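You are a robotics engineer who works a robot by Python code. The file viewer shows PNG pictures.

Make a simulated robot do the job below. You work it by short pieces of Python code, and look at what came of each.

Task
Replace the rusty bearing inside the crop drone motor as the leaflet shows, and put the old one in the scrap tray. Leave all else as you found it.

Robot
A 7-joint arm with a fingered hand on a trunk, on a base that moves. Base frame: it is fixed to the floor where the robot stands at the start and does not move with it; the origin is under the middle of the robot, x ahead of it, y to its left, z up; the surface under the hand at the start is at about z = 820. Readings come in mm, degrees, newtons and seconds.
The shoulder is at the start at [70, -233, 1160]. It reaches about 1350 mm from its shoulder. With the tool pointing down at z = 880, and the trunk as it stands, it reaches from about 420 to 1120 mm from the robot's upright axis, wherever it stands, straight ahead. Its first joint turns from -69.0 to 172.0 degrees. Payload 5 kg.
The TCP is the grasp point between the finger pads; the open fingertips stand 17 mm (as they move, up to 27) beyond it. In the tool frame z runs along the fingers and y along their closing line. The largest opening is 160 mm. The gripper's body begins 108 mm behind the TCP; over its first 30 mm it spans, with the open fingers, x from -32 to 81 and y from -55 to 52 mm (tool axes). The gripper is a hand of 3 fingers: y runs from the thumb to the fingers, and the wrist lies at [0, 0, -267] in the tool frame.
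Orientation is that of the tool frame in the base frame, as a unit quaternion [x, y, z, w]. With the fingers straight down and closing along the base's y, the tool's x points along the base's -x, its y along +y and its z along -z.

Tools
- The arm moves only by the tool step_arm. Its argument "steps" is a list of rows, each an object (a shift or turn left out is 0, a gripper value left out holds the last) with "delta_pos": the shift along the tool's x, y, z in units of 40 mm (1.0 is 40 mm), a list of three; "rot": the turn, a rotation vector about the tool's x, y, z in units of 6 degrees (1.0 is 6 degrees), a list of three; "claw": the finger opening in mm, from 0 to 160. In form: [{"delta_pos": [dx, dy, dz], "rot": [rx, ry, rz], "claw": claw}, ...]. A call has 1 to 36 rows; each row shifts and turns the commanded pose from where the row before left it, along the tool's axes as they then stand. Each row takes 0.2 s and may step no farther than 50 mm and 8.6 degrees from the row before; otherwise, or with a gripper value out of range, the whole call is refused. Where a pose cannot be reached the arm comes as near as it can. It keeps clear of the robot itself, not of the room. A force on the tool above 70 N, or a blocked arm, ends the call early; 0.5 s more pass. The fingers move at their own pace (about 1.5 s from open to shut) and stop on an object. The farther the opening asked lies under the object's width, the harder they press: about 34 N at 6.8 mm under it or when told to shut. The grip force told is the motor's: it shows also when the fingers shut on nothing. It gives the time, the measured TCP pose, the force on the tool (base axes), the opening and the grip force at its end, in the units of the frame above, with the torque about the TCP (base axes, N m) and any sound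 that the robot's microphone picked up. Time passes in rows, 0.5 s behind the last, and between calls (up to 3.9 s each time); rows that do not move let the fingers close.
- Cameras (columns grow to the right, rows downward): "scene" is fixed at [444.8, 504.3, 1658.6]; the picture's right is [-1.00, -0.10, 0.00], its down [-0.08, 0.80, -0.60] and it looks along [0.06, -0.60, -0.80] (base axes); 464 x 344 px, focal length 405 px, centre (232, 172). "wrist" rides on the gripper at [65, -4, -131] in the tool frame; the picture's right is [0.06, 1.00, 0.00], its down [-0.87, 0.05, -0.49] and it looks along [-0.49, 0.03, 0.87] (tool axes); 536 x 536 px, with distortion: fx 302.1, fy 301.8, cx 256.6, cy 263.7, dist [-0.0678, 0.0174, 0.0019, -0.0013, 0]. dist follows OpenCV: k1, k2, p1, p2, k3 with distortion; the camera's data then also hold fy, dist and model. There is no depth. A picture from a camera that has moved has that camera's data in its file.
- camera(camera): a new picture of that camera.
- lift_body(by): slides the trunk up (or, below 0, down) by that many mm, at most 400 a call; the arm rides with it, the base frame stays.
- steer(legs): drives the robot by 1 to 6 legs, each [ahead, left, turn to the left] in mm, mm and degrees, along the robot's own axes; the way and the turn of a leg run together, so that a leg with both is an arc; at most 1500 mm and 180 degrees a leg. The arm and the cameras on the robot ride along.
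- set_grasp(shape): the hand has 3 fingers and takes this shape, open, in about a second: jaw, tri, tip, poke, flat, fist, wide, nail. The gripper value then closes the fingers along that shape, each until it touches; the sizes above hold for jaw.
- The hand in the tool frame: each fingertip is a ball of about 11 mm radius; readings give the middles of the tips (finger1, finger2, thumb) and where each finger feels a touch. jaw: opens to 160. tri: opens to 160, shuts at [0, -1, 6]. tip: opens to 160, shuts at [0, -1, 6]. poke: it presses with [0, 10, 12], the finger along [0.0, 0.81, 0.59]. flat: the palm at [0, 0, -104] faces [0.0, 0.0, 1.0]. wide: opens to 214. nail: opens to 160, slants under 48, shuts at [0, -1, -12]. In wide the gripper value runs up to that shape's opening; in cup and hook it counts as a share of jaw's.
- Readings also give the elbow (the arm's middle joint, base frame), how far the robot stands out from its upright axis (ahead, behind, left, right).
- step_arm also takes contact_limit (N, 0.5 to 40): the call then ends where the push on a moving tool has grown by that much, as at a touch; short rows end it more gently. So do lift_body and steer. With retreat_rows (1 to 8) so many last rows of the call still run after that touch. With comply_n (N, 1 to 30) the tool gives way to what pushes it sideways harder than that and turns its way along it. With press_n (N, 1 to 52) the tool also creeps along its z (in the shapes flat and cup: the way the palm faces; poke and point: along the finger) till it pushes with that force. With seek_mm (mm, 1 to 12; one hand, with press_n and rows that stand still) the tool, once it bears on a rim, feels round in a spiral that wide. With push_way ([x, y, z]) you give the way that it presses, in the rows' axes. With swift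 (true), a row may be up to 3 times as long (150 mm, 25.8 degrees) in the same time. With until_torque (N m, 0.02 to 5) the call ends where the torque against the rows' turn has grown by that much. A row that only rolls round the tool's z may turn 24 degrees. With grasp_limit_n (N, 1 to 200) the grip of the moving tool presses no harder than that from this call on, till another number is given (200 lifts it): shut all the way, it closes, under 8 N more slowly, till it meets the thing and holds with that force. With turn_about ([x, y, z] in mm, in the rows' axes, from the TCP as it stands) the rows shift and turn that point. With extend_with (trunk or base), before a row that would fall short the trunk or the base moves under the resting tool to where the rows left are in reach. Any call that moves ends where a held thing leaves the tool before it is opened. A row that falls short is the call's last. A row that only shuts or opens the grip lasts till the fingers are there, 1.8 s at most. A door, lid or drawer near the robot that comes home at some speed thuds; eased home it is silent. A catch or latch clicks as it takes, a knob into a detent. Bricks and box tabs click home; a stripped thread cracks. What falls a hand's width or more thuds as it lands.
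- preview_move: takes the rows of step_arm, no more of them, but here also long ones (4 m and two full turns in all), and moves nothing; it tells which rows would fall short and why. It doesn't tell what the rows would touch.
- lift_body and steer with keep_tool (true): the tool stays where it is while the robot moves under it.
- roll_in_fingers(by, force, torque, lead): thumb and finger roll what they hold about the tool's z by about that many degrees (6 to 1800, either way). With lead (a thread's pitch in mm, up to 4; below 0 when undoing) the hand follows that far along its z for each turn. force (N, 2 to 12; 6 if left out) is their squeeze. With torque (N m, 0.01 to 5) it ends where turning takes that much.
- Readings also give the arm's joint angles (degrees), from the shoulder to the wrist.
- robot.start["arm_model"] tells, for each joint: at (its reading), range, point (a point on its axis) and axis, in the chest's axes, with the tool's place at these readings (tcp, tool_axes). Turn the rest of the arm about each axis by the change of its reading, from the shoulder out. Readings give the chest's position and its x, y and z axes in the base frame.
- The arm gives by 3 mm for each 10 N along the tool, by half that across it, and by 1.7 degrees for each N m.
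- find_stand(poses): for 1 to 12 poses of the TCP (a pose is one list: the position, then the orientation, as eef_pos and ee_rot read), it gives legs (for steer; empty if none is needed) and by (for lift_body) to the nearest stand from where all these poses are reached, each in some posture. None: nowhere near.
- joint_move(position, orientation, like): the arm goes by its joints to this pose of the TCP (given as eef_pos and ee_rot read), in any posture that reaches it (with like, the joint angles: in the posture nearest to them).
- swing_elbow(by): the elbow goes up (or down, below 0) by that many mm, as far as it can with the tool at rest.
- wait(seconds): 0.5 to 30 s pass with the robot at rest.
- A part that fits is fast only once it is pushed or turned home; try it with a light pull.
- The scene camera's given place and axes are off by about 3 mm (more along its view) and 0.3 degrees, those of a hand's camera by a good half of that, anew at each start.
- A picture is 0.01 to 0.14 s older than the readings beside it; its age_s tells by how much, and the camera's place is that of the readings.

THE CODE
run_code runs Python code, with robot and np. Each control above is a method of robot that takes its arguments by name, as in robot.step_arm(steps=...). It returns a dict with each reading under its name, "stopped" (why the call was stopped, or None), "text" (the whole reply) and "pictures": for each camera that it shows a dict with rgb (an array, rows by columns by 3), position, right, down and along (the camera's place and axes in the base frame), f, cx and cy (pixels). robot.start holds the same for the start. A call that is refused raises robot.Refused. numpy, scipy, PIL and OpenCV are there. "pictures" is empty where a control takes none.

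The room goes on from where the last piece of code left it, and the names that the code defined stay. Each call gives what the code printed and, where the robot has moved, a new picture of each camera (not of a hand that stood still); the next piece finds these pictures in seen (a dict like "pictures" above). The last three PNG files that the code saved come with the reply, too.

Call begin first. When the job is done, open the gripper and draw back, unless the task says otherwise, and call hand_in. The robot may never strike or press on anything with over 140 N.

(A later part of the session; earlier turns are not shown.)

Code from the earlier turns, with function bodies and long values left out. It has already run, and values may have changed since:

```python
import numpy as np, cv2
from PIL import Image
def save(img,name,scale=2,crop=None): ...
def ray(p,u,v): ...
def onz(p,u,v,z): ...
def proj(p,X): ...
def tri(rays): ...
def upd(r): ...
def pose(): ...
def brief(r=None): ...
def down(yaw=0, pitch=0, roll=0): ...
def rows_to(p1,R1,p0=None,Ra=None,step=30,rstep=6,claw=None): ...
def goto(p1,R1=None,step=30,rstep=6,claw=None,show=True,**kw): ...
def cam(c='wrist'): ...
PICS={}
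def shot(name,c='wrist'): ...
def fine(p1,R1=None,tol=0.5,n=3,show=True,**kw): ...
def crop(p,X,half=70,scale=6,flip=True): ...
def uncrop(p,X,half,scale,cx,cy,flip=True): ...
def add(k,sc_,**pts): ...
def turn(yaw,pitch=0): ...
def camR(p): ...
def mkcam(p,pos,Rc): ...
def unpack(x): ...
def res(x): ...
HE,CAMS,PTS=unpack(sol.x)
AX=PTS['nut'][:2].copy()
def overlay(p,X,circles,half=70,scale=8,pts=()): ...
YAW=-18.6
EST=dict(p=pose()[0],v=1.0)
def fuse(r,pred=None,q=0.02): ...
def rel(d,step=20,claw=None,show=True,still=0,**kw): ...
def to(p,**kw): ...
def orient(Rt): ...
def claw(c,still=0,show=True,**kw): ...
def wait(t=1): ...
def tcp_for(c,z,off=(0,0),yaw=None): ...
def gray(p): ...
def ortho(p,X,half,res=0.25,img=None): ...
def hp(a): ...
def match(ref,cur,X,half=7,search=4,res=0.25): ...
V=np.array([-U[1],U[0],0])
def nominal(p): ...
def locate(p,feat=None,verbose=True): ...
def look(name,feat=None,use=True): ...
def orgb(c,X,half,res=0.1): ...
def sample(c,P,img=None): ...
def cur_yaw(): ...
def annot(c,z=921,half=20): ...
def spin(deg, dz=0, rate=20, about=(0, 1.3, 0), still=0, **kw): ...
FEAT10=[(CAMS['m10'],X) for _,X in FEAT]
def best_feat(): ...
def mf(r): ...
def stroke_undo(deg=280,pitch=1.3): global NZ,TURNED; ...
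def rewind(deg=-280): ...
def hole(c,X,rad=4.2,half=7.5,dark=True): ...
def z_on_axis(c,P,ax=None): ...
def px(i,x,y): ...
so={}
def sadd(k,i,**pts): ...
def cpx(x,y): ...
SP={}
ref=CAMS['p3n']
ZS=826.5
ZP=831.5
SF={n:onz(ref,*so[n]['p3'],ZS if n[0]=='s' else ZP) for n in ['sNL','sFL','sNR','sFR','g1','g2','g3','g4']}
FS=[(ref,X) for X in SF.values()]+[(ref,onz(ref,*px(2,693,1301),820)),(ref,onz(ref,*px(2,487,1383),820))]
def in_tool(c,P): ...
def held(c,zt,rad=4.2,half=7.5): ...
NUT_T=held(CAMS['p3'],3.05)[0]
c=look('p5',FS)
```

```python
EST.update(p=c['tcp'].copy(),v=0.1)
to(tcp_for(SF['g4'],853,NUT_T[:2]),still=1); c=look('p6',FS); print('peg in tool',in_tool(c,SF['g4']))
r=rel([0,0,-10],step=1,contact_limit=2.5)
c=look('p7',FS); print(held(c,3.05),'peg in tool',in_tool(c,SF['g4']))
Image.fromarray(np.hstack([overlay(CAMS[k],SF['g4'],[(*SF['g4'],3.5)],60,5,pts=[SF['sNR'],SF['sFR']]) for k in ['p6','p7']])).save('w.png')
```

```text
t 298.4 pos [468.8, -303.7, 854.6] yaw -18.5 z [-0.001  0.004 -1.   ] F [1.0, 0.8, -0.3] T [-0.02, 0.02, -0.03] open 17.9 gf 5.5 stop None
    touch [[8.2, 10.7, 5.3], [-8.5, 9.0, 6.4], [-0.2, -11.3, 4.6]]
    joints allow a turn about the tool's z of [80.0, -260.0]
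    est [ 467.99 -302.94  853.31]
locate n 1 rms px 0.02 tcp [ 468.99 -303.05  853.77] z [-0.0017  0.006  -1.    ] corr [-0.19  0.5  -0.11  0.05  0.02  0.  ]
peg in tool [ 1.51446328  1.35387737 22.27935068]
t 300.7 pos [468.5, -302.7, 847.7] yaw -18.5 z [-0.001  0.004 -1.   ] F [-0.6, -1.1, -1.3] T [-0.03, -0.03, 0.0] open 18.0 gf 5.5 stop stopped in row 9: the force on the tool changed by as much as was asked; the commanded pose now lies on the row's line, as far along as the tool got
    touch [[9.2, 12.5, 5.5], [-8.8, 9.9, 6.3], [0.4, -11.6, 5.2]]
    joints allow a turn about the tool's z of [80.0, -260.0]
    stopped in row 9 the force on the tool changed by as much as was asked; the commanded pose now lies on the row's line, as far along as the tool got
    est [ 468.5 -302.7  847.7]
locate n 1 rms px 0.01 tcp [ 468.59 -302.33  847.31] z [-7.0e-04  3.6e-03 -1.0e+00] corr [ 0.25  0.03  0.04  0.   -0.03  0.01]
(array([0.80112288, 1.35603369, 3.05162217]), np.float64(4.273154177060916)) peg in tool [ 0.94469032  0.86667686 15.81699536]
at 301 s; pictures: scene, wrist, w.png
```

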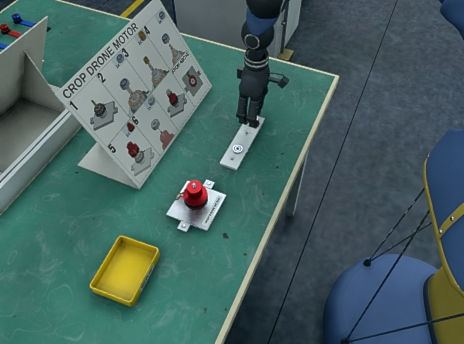

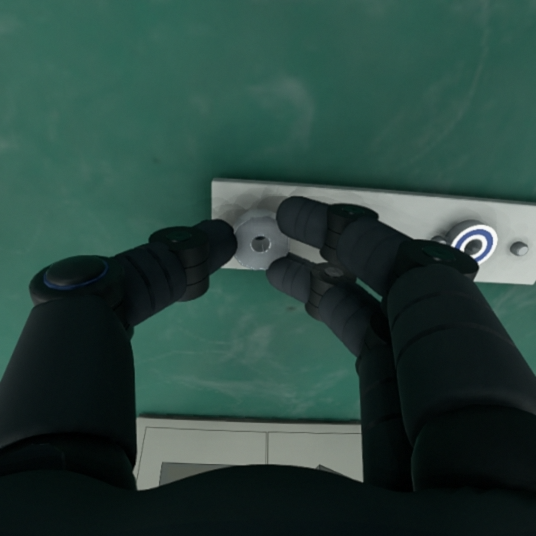

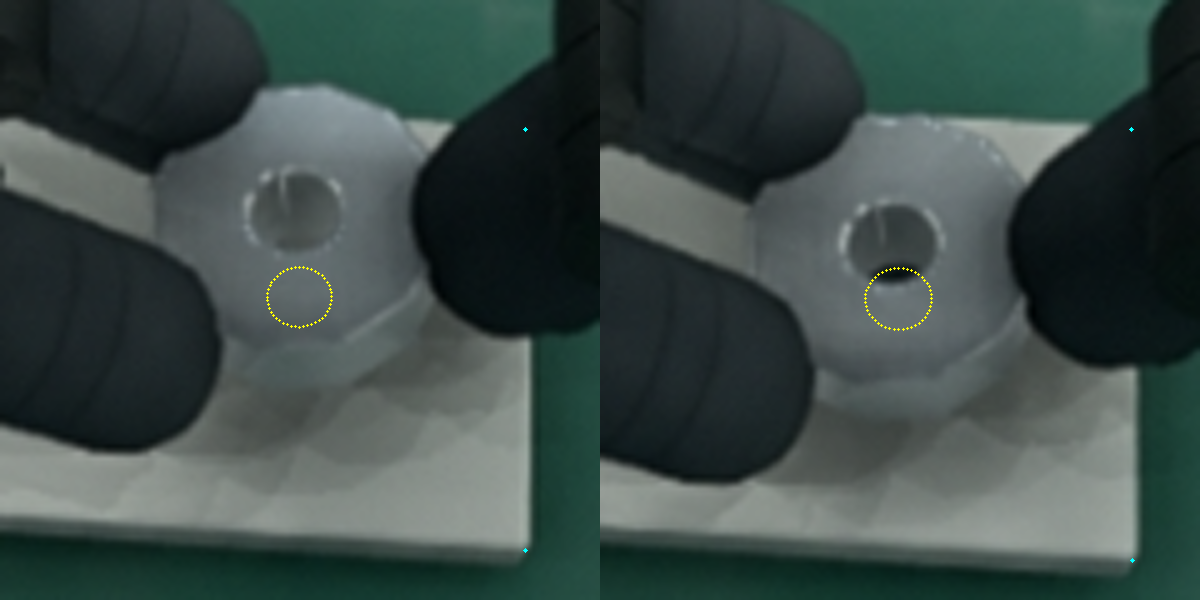

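```python
for i in range(3):
    r=rel([0,0,-0.8],still=3)
    c=look('p8',FS); print(held(c,3.05),'peg in tool',in_tool(c,SF['g4']))
    if mf(r)[2]>3: break
Image.fromarray(np.hstack([overlay(CAMS[k],SF['g4'],[(*SF['g4'],3.5)],60,5,pts=[SF['sNR'],SF['sFR']]) for k in ['p7','p8']])).save('w.png')
```

```text
t 301.5 pos [468.3, -302.8, 847.2] yaw -18.5 z [-0.001  0.004 -1.   ] F [-0.5, -0.8, 0.0] T [0.01, 0.0, 0.0] open 18.0 gf 6.4 stop None
    mean force [-0.47, -0.54, -0.02]
    touch [[9.4, 11.8, 5.9], [-9.1, 10.0, 6.2], [0.1, -10.4, 5.0]]
    joints allow a turn about the tool's z of [80.0, -260.0]
    est [ 468.4  -302.75  847.05]
locate n 1 rms px 0.01 tcp [ 468.44 -302.47  846.85] z [-3.0e-04  3.7e-03 -1.0e+00] corr [ 0.26 -0.02  0.05 -0.   -0.03  0.  ]
(array([0.68325457, 1.51184377, 3.05175215]), np.float64(4.293034172941264)) peg in tool [ 0.86128431  1.0426024  15.35043826]
t 302.4 pos [467.8, -303.2, 846.2] yaw -18.5 z [-0.001  0.004 -1.   ] F [-0.6, -0.6, 0.3] T [-0.03, 0.0, 0.0] open 18.3 gf 5.6 stop None
    mean force [-0.19, 0.16, -0.12]
    touch [[9.1, 12.5, 5.4], [-8.8, 10.6, 5.7], [0.3, -10.9, 5.5]]
    joints allow a turn about the tool's z of [80.0, -260.0]
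    est [ 468.19 -302.91  846.23]
locate n 1 rms px 0.00 tcp [ 468.23 -302.47  846.63] z [-0.002  0.003 -1.   ] corr [-0.12 -0.03 -0.02 -0.    0.01 -0.  ]
(array([0.56665659, 1.69735133, 3.05249279]), np.float64(4.211628949419896)) peg in tool [ 0.63486553  1.12798615 15.13478808]
t 303.3 pos [469.5, -302.7, 846.4] yaw -18.5 z [-0.001  0.004 -1.   ] F [1.1, -0.9, 2.8] T [-0.01, -0.02, -0.01] open 18.5 gf 7.8 stop None
    mean force [0.24, 0.2, 2.57]
    touch [[9.5, 12.1, 5.1], [-11.4, 11.6, 9.4], [0.5, -13.7, 8.0]]
    joints allow a turn about the tool's z of [80.0, -260.0]
    est [ 468.56 -302.85  845.71]
locate n 1 rms px 0.02 tcp [ 468.22 -302.51  845.77] z [-0.0011  0.0037 -1.    ] corr [-0.5  -0.32 -0.02 -0.03  0.04 -0.01]
(array([0.49806106, 1.69096498, 3.05232656]), np.float64(4.2529941549917405)) peg in tool [ 0.65399713  1.16417294 14.27787835]
at 303 s; pictures: scene, wrist, w.png
```

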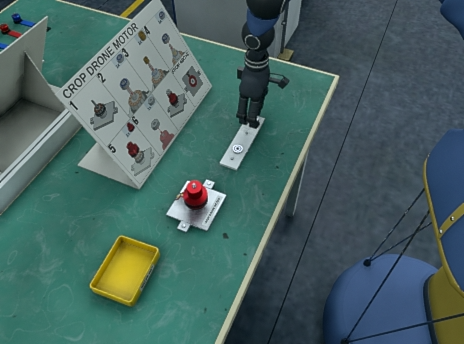

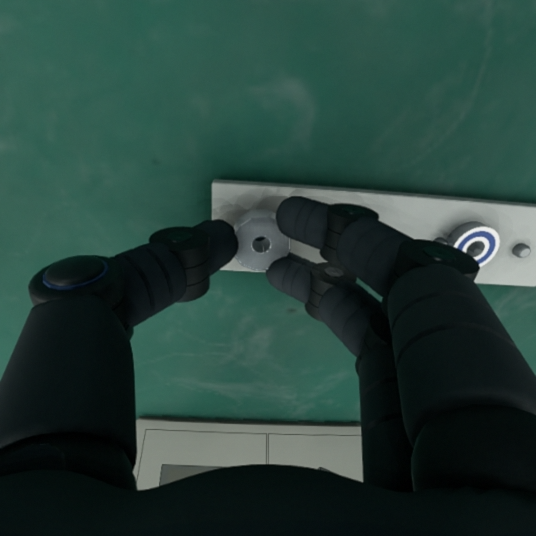

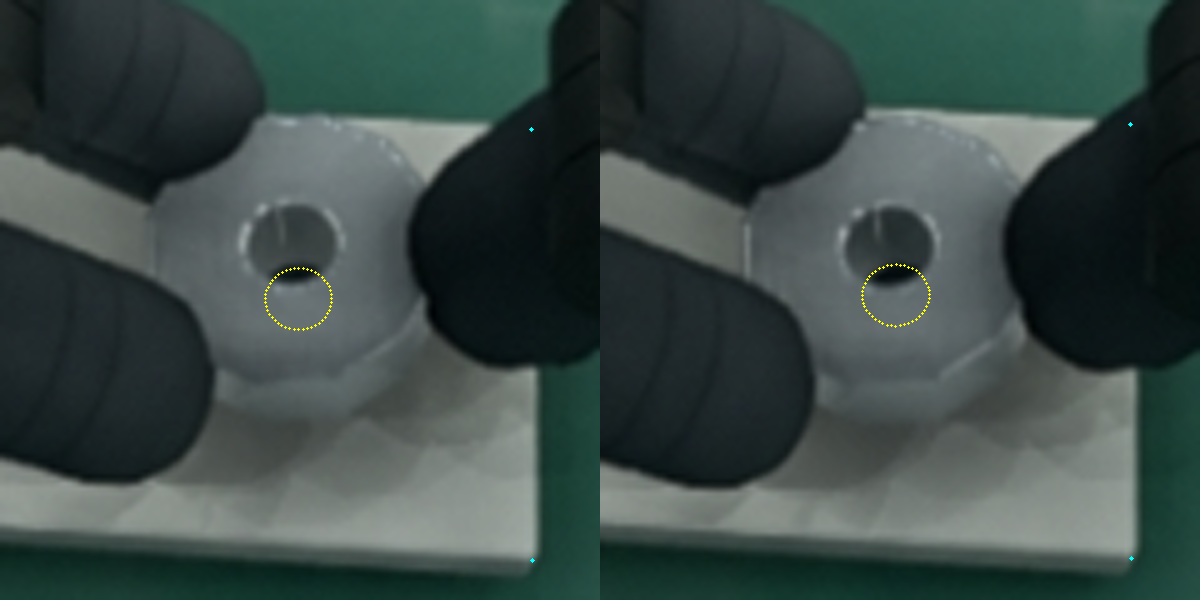

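```python
r=rel([0,0,0.5],still=1)
claw(28); claw(42)
c=look('p9',FS)
r=rel([0,0,45],still=1)
claw(100,show=False)
c=look('p10',FS)
to([500,-250,900],still=1); c=look('p11',FS)
Image.fromarray(np.hstack([overlay(CAMS[k],SF['g4'],[(*SF['g4'][:2],842,15)],50,5) for k in ['p9','p10','p11']])).save('w.png')
for k in ['p9','p10','p11']: print(hole(CAMS[k],[*SF['g4'][:2],842]))
```

```text
t 303.8 pos [469.5, -302.7, 846.4] yaw -18.5 z [-0.001  0.004 -1.   ] F [0.2, -0.8, 2.6] T [0.01, -0.02, 0.02] open 18.4 gf 8.0 stop None
    touch [[9.5, 10.6, 5.3], [-11.0, 10.6, 8.9], [-0.8, -13.4, 7.2]]
    joints allow a turn about the tool's z of [80.0, -260.0]
    est [ 468.79 -302.81  846.25]
t 304.8 pos [469.2, -303.3, 846.2] yaw -18.5 z [-0.001  0.004 -1.   ] F [-0.1, -0.2, 0.7] T [-0.02, -0.02, 0.0] open 26.4 gf 0.0 stop None
    mean force [0.22, 0.07, 1.65]
    touch [None, [-16.8, 18.5, 18.5], None]
    joints allow a turn about the tool's z of [80.0, -260.0]
    tips [[15.0, 22.3, 5.7], [-14.4, 19.9, 6.1], [0.5, -25.5, 4.5]]
t 305.7 pos [469.5, -302.1, 847.7] yaw -18.5 z [ 0.001  0.006 -1.   ] F [1.0, -0.3, 1.8] T [0.13, -0.06, 0.01] open 46.2 gf 0.1 stop None
    mean force [-0.17, -0.28, 1.38]
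    touch [[12.5, 30.5, 18.9], [-16.7, 38.6, 19.3], None]
    joints allow a turn about the tool's z of [80.0, -260.0]
    tips [[15.1, 31.0, 6.2], [-15.3, 39.1, 6.3], [-0.6, -32.6, 4.9]]
locate n 2 rms px 0.07 tcp [ 468.86 -302.53  846.06] z [-0.0015  0.0053 -1.    ] corr [-0.51 -0.05 -1.17  0.01  0.1  -0.02]
t 306.9 pos [468.2, -303.9, 889.3] yaw -18.5 z [-0.001  0.004 -1.   ] F [0.1, 0.2, 0.1] T [0.01, -0.01, -0.02] open 40.7 gf 0.1 stop None
    joints allow a turn about the tool's z of [80.0, -260.0]
    est [ 468.64 -303.09  890.75]
locate n 3 rms px 0.03 tcp [ 468.63 -302.73  888.84] z [-0.0019  0.0041 -1.    ] corr [-0.04  0.01  0.1  -0.01  0.    0.07]
t 309.4 pos [502.7, -248.8, 898.3] yaw -18.5 z [-0.001  0.004 -1.   ] F [-0.4, 1.7, 0.2] T [-0.01, -0.03, -0.01] open 98.5 gf 0.0 stop None
    joints allow a turn about the tool's z of [80.0, -260.0]
    est [ 500.8  -249.64  899.49]
locate n 7 rms px 0.46 tcp [ 501.89 -248.48  899.37] z [-0.0016  0.0039 -1.    ] corr [-0.19  0.24  1.06  0.04  0.05 -0.14]
(array([ 467.65213083, -301.60490719,  842.        ]), np.float64(4.271105193880508))
(array([ 467.65836031, -301.68350225,  842.        ]), np.float64(4.247939200101515))
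(array([ 467.94688111, -301.6218369 ,  842.        ]), np.float64(4.406280915668033))
at 309 s; pictures: scene, wrist, w.png
```

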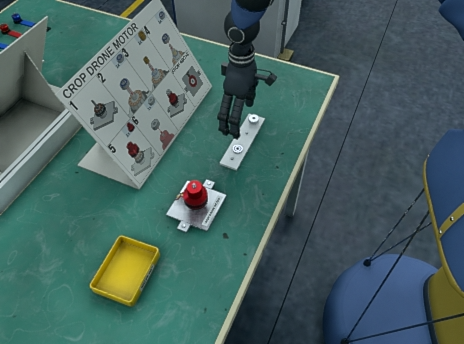

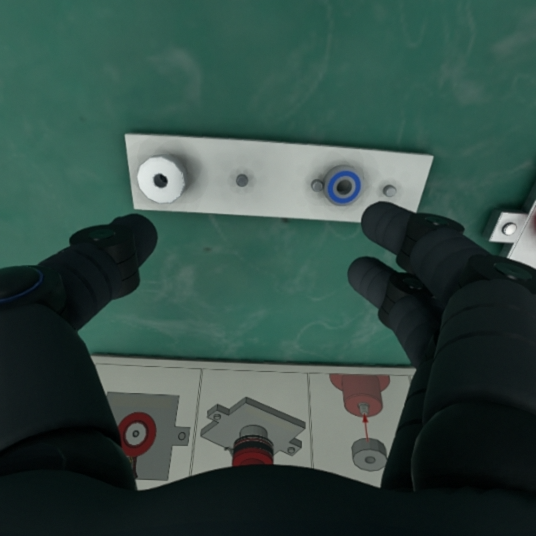

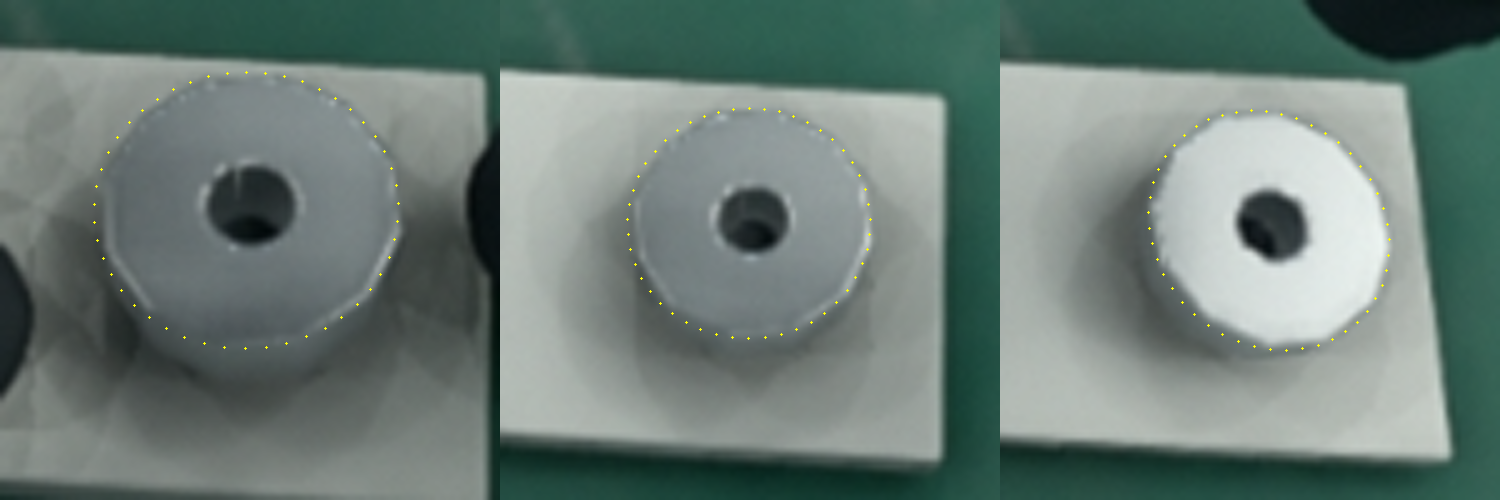

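```python
NUT_P=np.array([467.7,-301.65,842.0])
to([540,-200,960],step=25,show=False)
to(tcp_for(AX,950,(0,1.1)),step=25,still=1,claw=56); orient(down(YAW)); c=look('b0')
to(tcp_for(AX,930,(0,1.1)),still=1); c=look('b1')
to(tcp_for(AX,902.5,(0,1.1)),still=1,contact_limit=5); c=look('b2')
Image.fromarray(np.hstack([overlay(CAMS[k],[*AX,900],[(*AX,906,18),(*AX,912,3.5)],70,5) for k in ['b1','b2']])).save('w.png')
```

```text
t 312.5 pos [586.8, -11.3, 949.6] yaw -18.8 z [ 0.002 -0.002 -1.   ] F [0.4, -0.6, 0.4] T [-0.01, 0.01, 0.01] open 56.6 gf 0.0 stop None
    joints allow a turn about the tool's z of [70.0, -280.0]
    est [587.09 -11.02 949.76]
locate n 13 rms px 0.08 tcp [586.59 -10.74 949.58] z [ 0.0036  0.0011 -1.    ] corr [ 0.4  -0.17  0.55 -0.03 -0.11  0.07]
t 314.3 pos [587.9, -11.4, 929.4] yaw -18.6 z [ 0.004  0.001 -1.   ] F [0.4, -0.8, 0.5] T [0.01, -0.03, -0.03] open 56.6 gf 0.1 stop None
    joints allow a turn about the tool's z of [70.0, -280.0]
    est [587.58 -10.68 929.93]
locate n 12 rms px 0.05 tcp [588.32 -11.64 929.17] z [ 2.9e-03  8.0e-04 -1.0e+00] corr [ 0.15 -0.14 -0.07 -0.05 -0.02  0.06]
t 315.8 pos [586.9, -10.9, 904.0] yaw -18.6 z [ 0.004  0.001 -1.   ] F [0.0, 0.5, 0.8] T [-0.01, 0.01, 0.01] open 56.6 gf 0.0 stop None
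    joints allow a turn about the tool's z of [70.0, -280.0]
    est [587.46 -10.62 902.69]
locate n 11 rms px 0.12 tcp [587.11  -9.75 903.77] z [ 0.0038  0.0021 -1.    ] corr [-0.18  0.83 -0.21  0.04  0.03 -0.02]
at 316 s; pictures: scene, wrist, w.png
```

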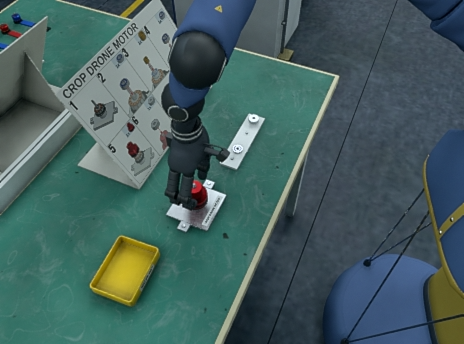

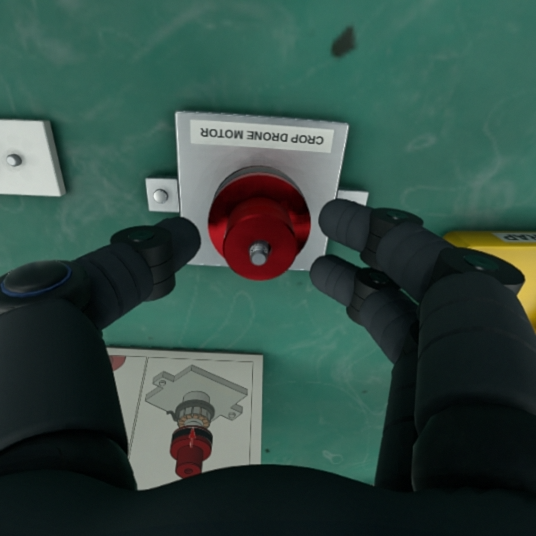

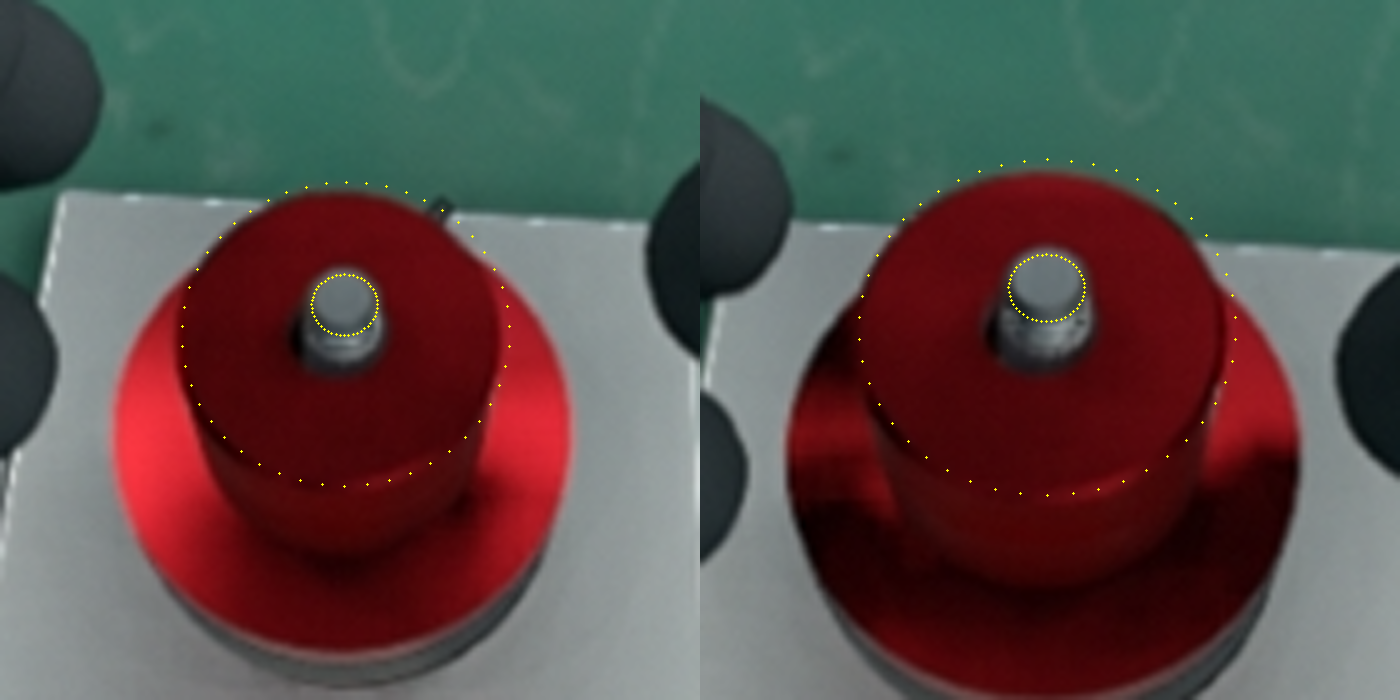

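```python
to(tcp_for(AX,902.5,(0,1.1)),still=1); c=look('b3')
r=claw(0,still=5,grasp_limit_n=12); c=look('b4')
r=rel([0,0,6],step=1.5,still=2,contact_limit=12); c=look('b5')
Image.fromarray(np.hstack([overlay(CAMS[k],[*AX,900],[(*AX,906,18),(*AX,912,3.5)],70,5) for k in ['b4','b5']])).save('w.png')
```

```text
t 316.4 pos [586.6, -11.7, 903.0] yaw -18.6 z [ 0.004  0.001 -1.   ] F [-0.4, -0.7, 0.0] T [0.03, -0.01, 0.02] open 56.6 gf 0.1 stop None
    joints allow a turn about the tool's z of [70.0, -280.0]
    est [587.44 -10.7  902.55]
locate n 11 rms px 0.08 tcp [587.1  -10.83 902.14] z [ 3.e-03  5.e-04 -1.e+00] corr [ 0.18 -0.39 -0.86 -0.05 -0.02 -0.05]
t 319.2 pos [586.6, -11.8, 902.5] yaw -18.6 z [ 0.004  0.001 -1.   ] F [-0.3, -0.7, 0.0] T [-0.02, -0.03, 0.03] open 25.3 gf 11.7 stop None
    mean force [0.08, -0.15, 0.13]
    touch [[12.2, 15.8, 5.6], [-11.4, 15.9, 5.9], [-0.2, -15.7, 4.1]]
    joints allow a turn about the tool's z of [70.0, -280.0]
    tips [[14.8, 23.3, 5.7], [-15.0, 22.4, 6.7], [1.0, -22.9, 3.5]]
locate n 11 rms px 0.10 tcp [587.04 -10.92 901.5 ] z [ 2.8e-03  5.0e-04 -1.0e+00] corr [ 0.14 -0.39 -0.99 -0.05 -0.02 -0.03]
t 320.6 pos [586.7, -10.4, 906.5] yaw -18.6 z [ 0.004  0.001 -1.   ] F [0.4, -0.2, -0.3] T [-0.01, 0.0, 0.02] open 25.6 gf 12.0 stop None
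    mean force [-0.01, 0.11, -1.23]
    touch [[11.6, 16.2, 6.1], [-11.0, 16.0, 6.9], [-0.2, -14.4, 3.7]]
    joints allow a turn about the tool's z of [70.0, -280.0]
    est [587.   -10.87 907.39]
locate n 11 rms px 0.08 tcp [586.59 -10.89 907.29] z [ 4.2e-03  6.0e-04 -1.0e+00] corr [ 0.01 -0.65  0.56 -0.07  0.01  0.03]
at 321 s; pictures: scene, wrist, w.png
```

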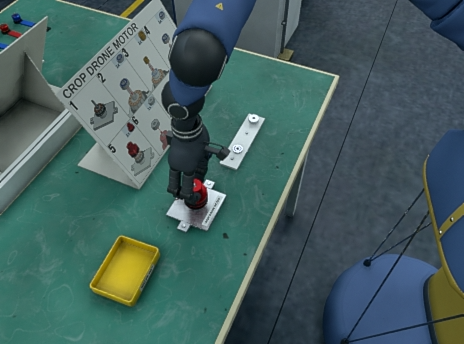

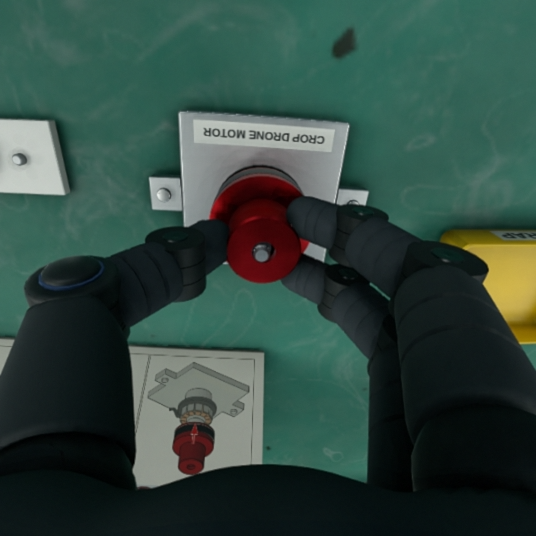

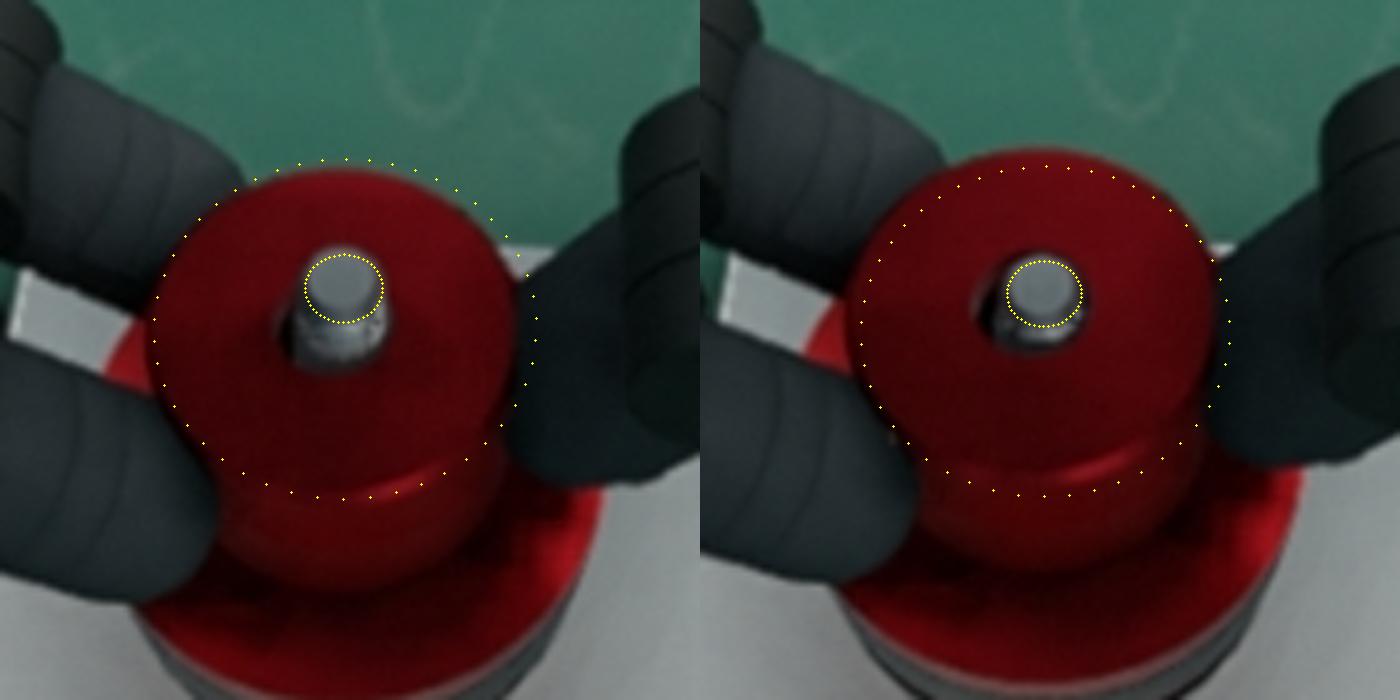

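```python
r=rel(-1.2*V,still=1); c=look('b6')
ims=[overlay(c,[*AX,900],[(*AX,c['tcp'][2]+3.8,18),(*AX,912,3.5)],70,4)]
for i in range(3):
    r=rel([0,0,20],step=3,still=2,contact_limit=6); c=look('b7_%d'%i)
    ims.append(overlay(c,[*AX,c['tcp'][2]-10],[(*AX,c['tcp'][2]+3.8,18)],70,4))
    if r['stopped']: break
Image.fromarray(np.hstack(ims)).save('w.png')
```

```text
t 321.1 pos [586.7, -10.4, 906.4] yaw -18.6 z [ 0.004  0.001 -1.   ] F [0.3, 0.8, -1.4] T [0.01, 0.01, -0.01] open 25.6 gf 11.7 stop None
    touch [[11.7, 16.1, 6.1], [-11.0, 16.3, 5.6], [0.1, -15.3, 4.5]]
    joints allow a turn about the tool's z of [70.0, -280.0]
    est [586.26 -11.85 907.19]
locate n 11 rms px 0.08 tcp [586.59 -10.93 907.21] z [ 4.1e-03  3.0e-04 -1.0e+00] corr [ 0.02 -0.66  0.53 -0.08  0.02  0.02]
t 323.1 pos [586.0, -12.8, 928.5] yaw -18.6 z [ 0.004  0.001 -1.   ] F [0.3, 0.3, -1.5] T [0.01, -0.01, 0.01] open 25.6 gf 11.8 stop None
    mean force [0.18, -0.04, -0.63]
    touch [[11.4, 16.3, 5.7], [-11.7, 15.5, 5.4], [0.0, -14.8, 3.0]]
    joints allow a turn about the tool's z of [70.0, -280.0]
    est [586.52 -11.15 927.37]
locate n 12 rms px 0.13 tcp [586.48 -12.27 927.75] z [ 0.0032  0.0011 -1.    ] corr [ 0.77  0.03 -0.97 -0.03 -0.02  0.07]
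t 325.1 pos [586.3, -13.9, 950.1] yaw -18.6 z [ 0.004  0.001 -1.   ] F [-0.2, -0.1, -0.8] T [-0.01, 0.03, -0.01] open 25.6 gf 11.6 stop None
    mean force [0.44, 0.09, -1.03]
    touch [[12.1, 16.4, 5.6], [-10.9, 15.4, 5.7], [-0.2, -15.3, 4.2]]
    joints allow a turn about the tool's z of [70.0, -280.0]
    est [586.46 -12.46 948.02]
locate n 12 rms px 0.05 tcp [586.58 -12.59 949.2 ] z [ 0.0051  0.0012 -1.    ] corr [ 0.78  0.17 -0.42  0.02 -0.09  0.03]
t 327.1 pos [586.9, -13.1, 967.9] yaw -18.6 z [ 0.004  0.001 -1.   ] F [0.5, 1.6, -0.4] T [0.0, -0.04, -0.01] open 25.6 gf 11.8 stop None
    mean force [0.16, 0.18, -0.79]
    touch [[11.6, 16.1, 5.5], [-10.4, 15.8, 5.9], [0.6, -14.8, 3.2]]
    joints allow a turn about the tool's z of [70.0, -280.0]
    est [586.62 -12.65 969.05]
locate n 12 rms px 0.06 tcp [586.14 -12.69 967.95] z [ 0.0039  0.0018 -1.    ] corr [ 0.11  0.19  0.11  0.05 -0.01  0.07]
at 327 s; pictures: scene, wrist
```

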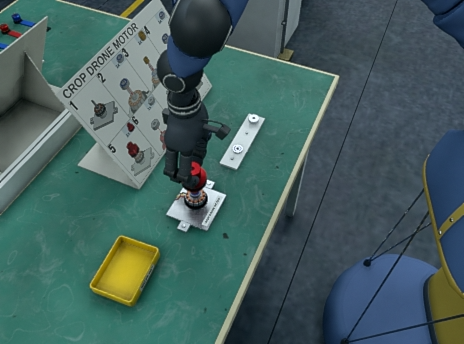

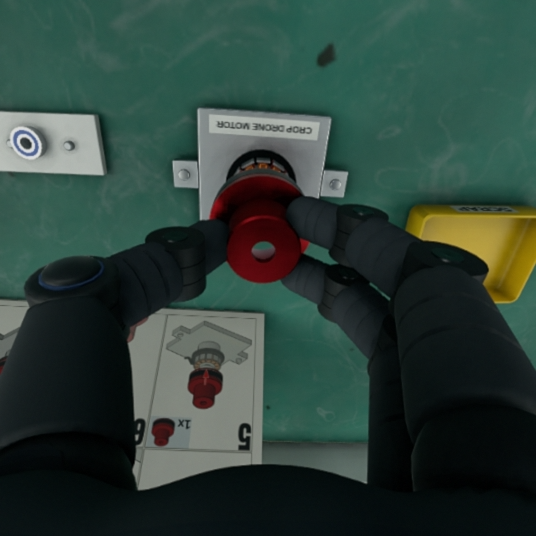

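```python
r=rel([0,0,15],step=5)
r=to([548,140,980],step=20,still=1); c=look('b8')
r=to([548,140,878],step=15,still=1)
r=rel([0,0,-16],step=1.5,contact_limit=3)
c=look('b9',use=False)
save(CAMS['b8']['rgb'][::-1,::-1].copy(),'b8.png',4,(300,200,536,440))
```

```text
t 328.1 pos [586.4, -12.3, 983.9] yaw -18.6 z [ 0.004  0.001 -1.   ] F [-1.1, -0.4, 0.1] T [0.02, -0.01, 0.02] open 25.6 gf 11.7 stop None
    touch [[12.6, 15.9, 6.1], [-11.3, 15.5, 6.1], [0.1, -15.1, 3.8]]
    joints allow a turn about the tool's z of [70.0, -280.0]
    est [586.17 -12.64 983.05]
t 330.2 pos [550.1, 138.3, 981.2] yaw -18.6 z [ 0.001  0.008 -1.   ] F [0.2, -0.4, -0.7] T [-0.01, -0.01, 0.03] open 25.6 gf 12.2 stop None
    touch [[11.6, 16.3, 5.9], [-10.8, 15.7, 5.7], [1.2, -15.3, 4.1]]
    joints allow a turn about the tool's z of [60.0, -300.0]
    est [549.02 139.17 980.58]
locate n 8 rms px 0.43 tcp [549.31 141.25 981.09] z [-2.0e-04  9.3e-03 -1.0e+00] corr [-0.24  2.01  0.18 -0.01  0.1  -0.03]
t 332.1 pos [546.7, 139.3, 879.0] yaw -18.6 z [ 0.001  0.008 -1.   ] F [-0.6, 0.6, -1.4] T [-0.02, -0.01, -0.03] open 25.1 gf 12.4 stop None
    touch [[12.0, 15.9, 5.7], [-10.8, 16.0, 6.1], [-0.6, -14.7, 4.2]]
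    joints allow a turn about the tool's z of [60.0, -300.0]
    est [547.59 139.78 878.32]
t 334.9 pos [546.2, 139.2, 866.5] yaw -18.6 z [ 0.001  0.008 -1.   ] F [0.4, 0.2, 0.2] T [-0.01, 0.02, 0.0] open 24.9 gf 12.1 stop stopped in row 11: the force on the tool changed by as much as was asked; the commanded pose now lies on the row's line, as far along as the tool got
    touch [[11.6, 15.2, 6.2], [-10.7, 14.7, 4.8], [0.7, -14.8, 4.5]]
    joints allow a turn about the tool's z of [60.0, -300.0]
    stopped in row 11 the force on the tool changed by as much as was asked; the commanded pose now lies on the row's line, as far along as the tool got
    est [546.2 139.2 866.5]
locate n 3 rms px 0.34 tcp [546.38 140.06 864.17] z [-2.e-04  9.e-03 -1.e+00] corr [ 0.13  0.34 -1.45  0.05  0.1   0.37]
at 335 s; pictures: scene, wrist, b8.png
```

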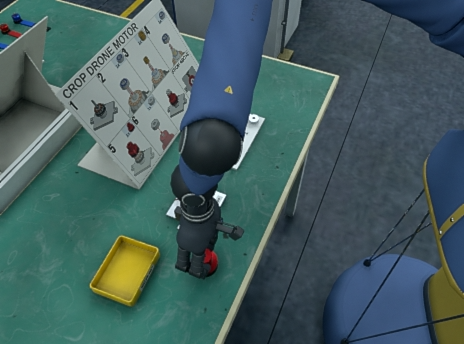

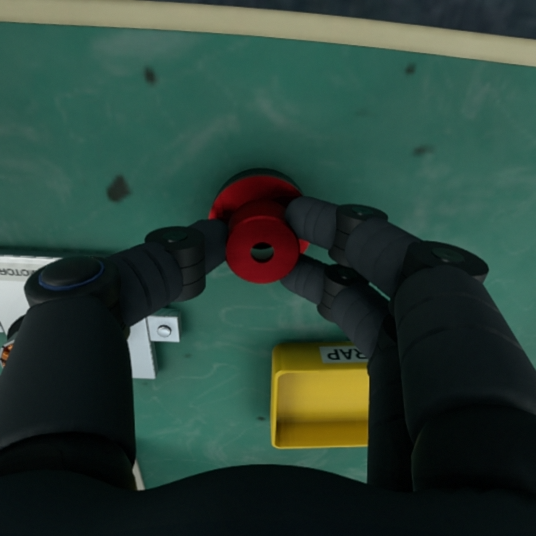

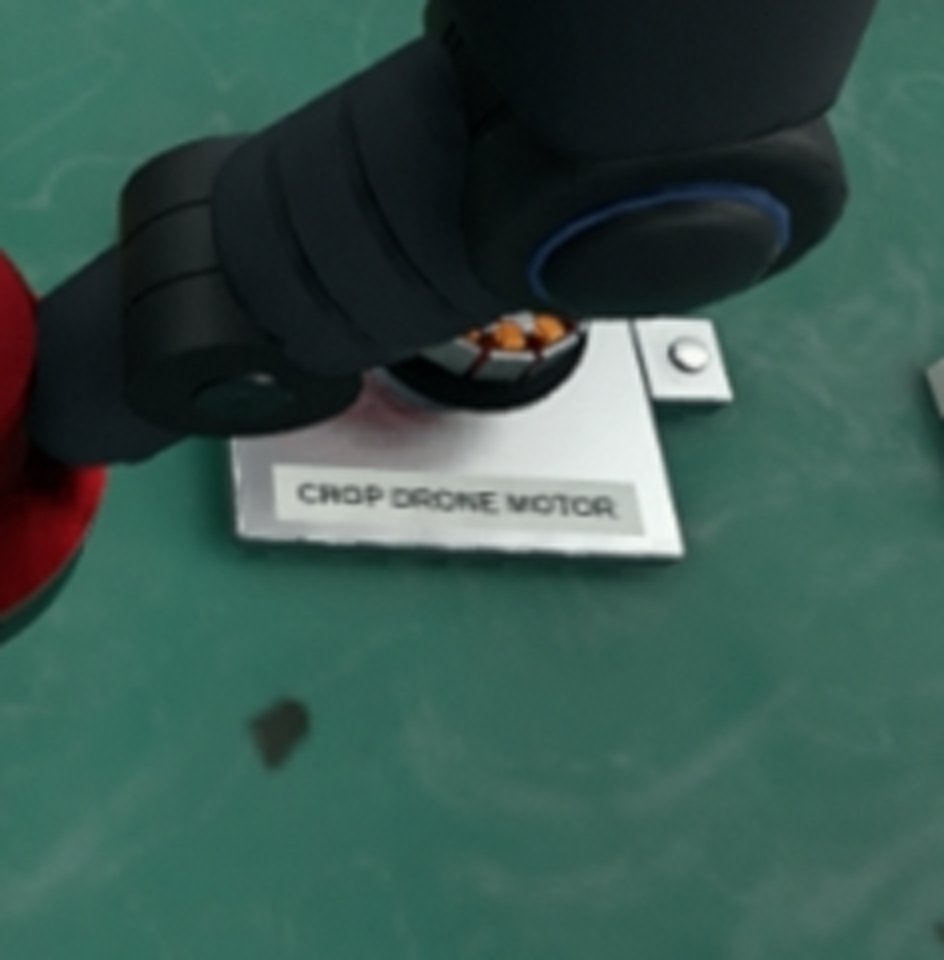

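```python
claw(36); claw(60); c=look('b10',use=False)
r=rel([0,0,50],step=10,still=1); c=look('b11',use=False)
r=rel([0,0,50],step=20)
to([588,-10,965],step=25,claw=100); c=look('k0')
to([588,-10,935],still=1); c=look('k1')
r=goto([565,0,945],down(YAW,20),show=False)
r=goto([560,0,925],down(YAW,50)); upd(robot.wait(seconds=0.5))
c=look('k2',FEAT10,use=False)
Image.fromarray(np.hstack([crop(CAMS['k1'],[*AX,885],60,7),crop(CAMS['k2'],[*AX,885],60,7)])).save('k.png')
```

```text
t 336.2 pos [546.0, 139.2, 866.4] yaw -18.6 z [ 0.001  0.008 -1.   ] F [0.6, 1.3, 0.2] T [0.01, -0.02, -0.02] open 34.8 gf 0.1 stop None
    mean force [-0.03, 0.02, 0.26]
    joints allow a turn about the tool's z of [60.0, -300.0]
    tips [[14.8, 27.6, 5.7], [-14.5, 27.9, 5.1], [-0.6, -28.8, 5.1]]
t 337.0 pos [546.1, 139.2, 866.4] yaw -18.6 z [ 0.001  0.008 -1.   ] F [-0.4, 1.3, 0.0] T [0.0, -0.03, 0.01] open 59.5 gf 0.0 stop None
    mean force [0.06, 0.28, 0.09]
    joints allow a turn about the tool's z of [60.0, -300.0]
    tips [[14.6, 39.7, 5.6], [-14.6, 40.1, 6.0], [-0.2, -41.8, 5.1]]
locate n 3 rms px 0.30 tcp [546.26 140.07 864.11] z [-5.0e-04  9.5e-03 -1.0e+00] corr [ 0.15  0.28 -1.38  0.05  0.12  0.38]
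t 338.6 pos [546.8, 137.8, 914.1] yaw -18.6 z [-0.002  0.002 -1.   ] F [-0.7, -0.2, -1.0] T [-0.01, 0.03, -0.01] open 59.6 gf 0.1 stop None
    joints allow a turn about the tool's z of [60.0, -300.0]
    est [546.52 138.46 915.23]
locate n 6 rms px 0.58 tcp [546.55 140.04 914.89] z [ 0.0024  0.0056 -1.    ] corr [-0.28  0.57  0.3   0.23  0.02 -0.04]
t 339.7 pos [546.8, 139.5, 965.0] yaw -18.6 z [ 0.001  0.004 -1.   ] F [0.0, 0.3, 0.5] T [-0.01, 0.01, 0.0] open 59.6 gf 0.1 stop None
    joints allow a turn about the tool's z of [60.0, -300.0]
    est [546.63 138.87 965.14]
t 341.5 pos [586.9, -9.2, 965.4] yaw -18.6 z [ 0.001  0.006 -1.   ] F [-0.7, -0.9, 0.3] T [-0.03, -0.03, 0.01] open 98.0 gf 0.1 stop None
    joints allow a turn about the tool's z of [70.0, -280.0]
    est [587.4   -9.56 965.22]
locate n 14 rms px 0.05 tcp [587.08  -8.29 964.44] z [ 0.0017  0.0041 -1.    ] corr [ 0.41  0.17 -0.86  0.02 -0.04 -0.03]
t 342.4 pos [588.4, -12.9, 936.6] yaw -18.5 z [ 0.002  0.002 -1.   ] F [-0.4, 0.2, 0.2] T [0.0, -0.01, 0.0] open 98.0 gf 0.1 stop None
    joints allow a turn about the tool's z of [70.0, -280.0]
    est [588.05 -10.37 935.21]
locate n 14 rms px 0.07 tcp [588.88 -11.8  935.67] z [ 0.0021  0.0021 -1.    ] corr [ 0.25  0.13 -0.42  0.01  0.01 -0.06]
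t 345.3 pos [560.6, 0.7, 925.0] yaw -18.7 z [ 0.729 -0.242 -0.64 ] F [0.5, -0.5, 1.0] T [0.02, 0.01, -0.01] open 98.0 gf 0.1 stop None
    joints allow a turn about the tool's z of [20.0, -170.0]
locate n 13 rms px 0.08 tcp [561.05   1.09 924.32] z [ 0.7295 -0.2401 -0.6405] corr [-0.22 -0.45 -0.63 -0.12  0.03  0.31]
at 346 s; pictures: scene, wrist, k.png
```

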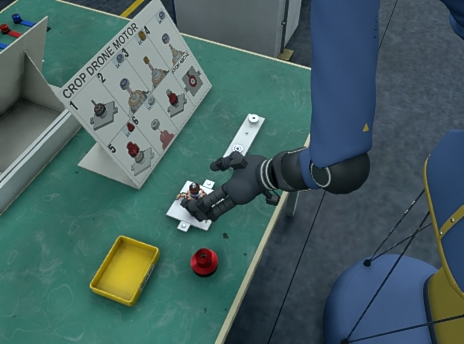

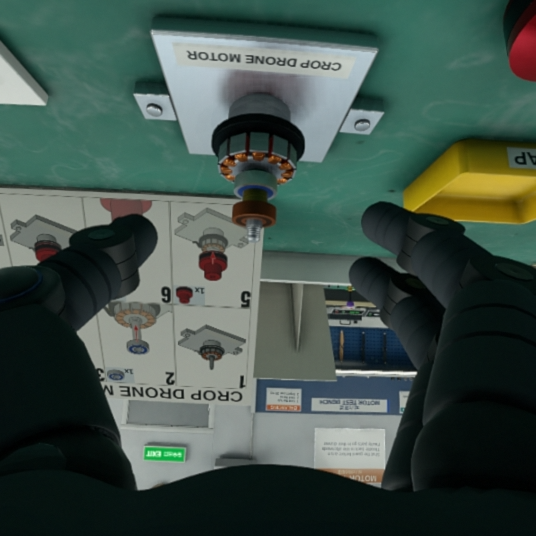

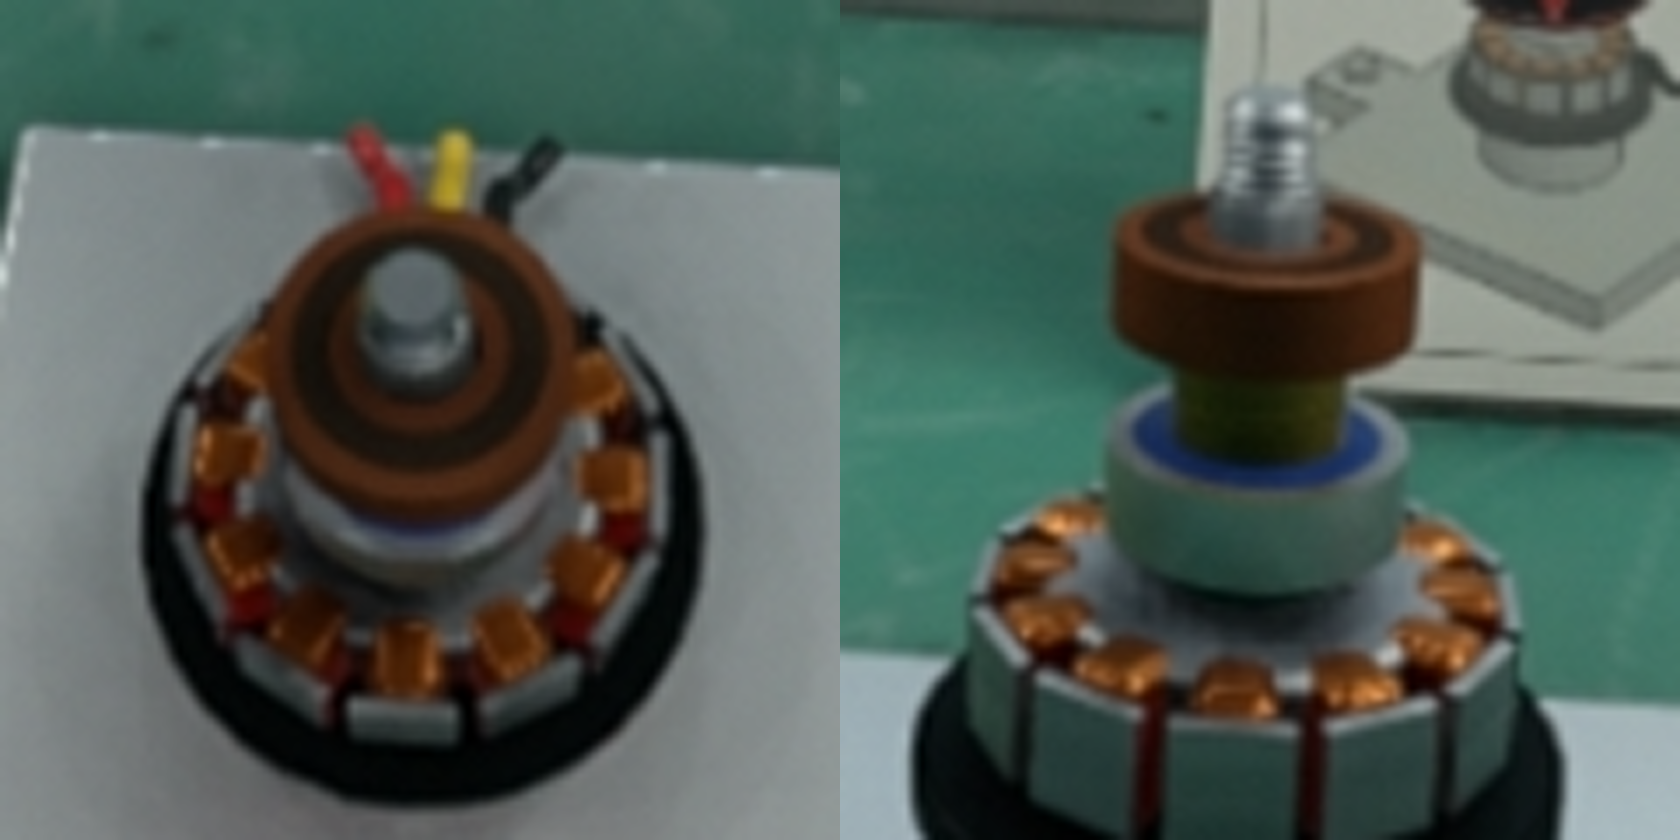

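```python
cs=[(*AX,912,3),(*AX,901,13),(*AX,893,13),(*AX,882,13),(*AX,874,13)]
Image.fromarray(np.hstack([overlay(CAMS['k1'],[*AX,893],cs[:3],45,9),overlay(CAMS['k2'],[*AX,893],cs,45,9)])).save('k3.png')
r=goto([570,-3,955],down(YAW,20),show=False)
r=goto([588,-10,945],down(YAW,0),show=False); fuse(r); orient(down(YAW)); c=look('t')
```

```text
locate n 14 rms px 0.07 tcp [589.46  -9.2  945.33] z [ 0.0045 -0.0014 -1.    ] corr [ 0.49  0.38 -0.9   0.04 -0.   -0.03]
at 349 s; pictures: scene, wrist, k3.png
```

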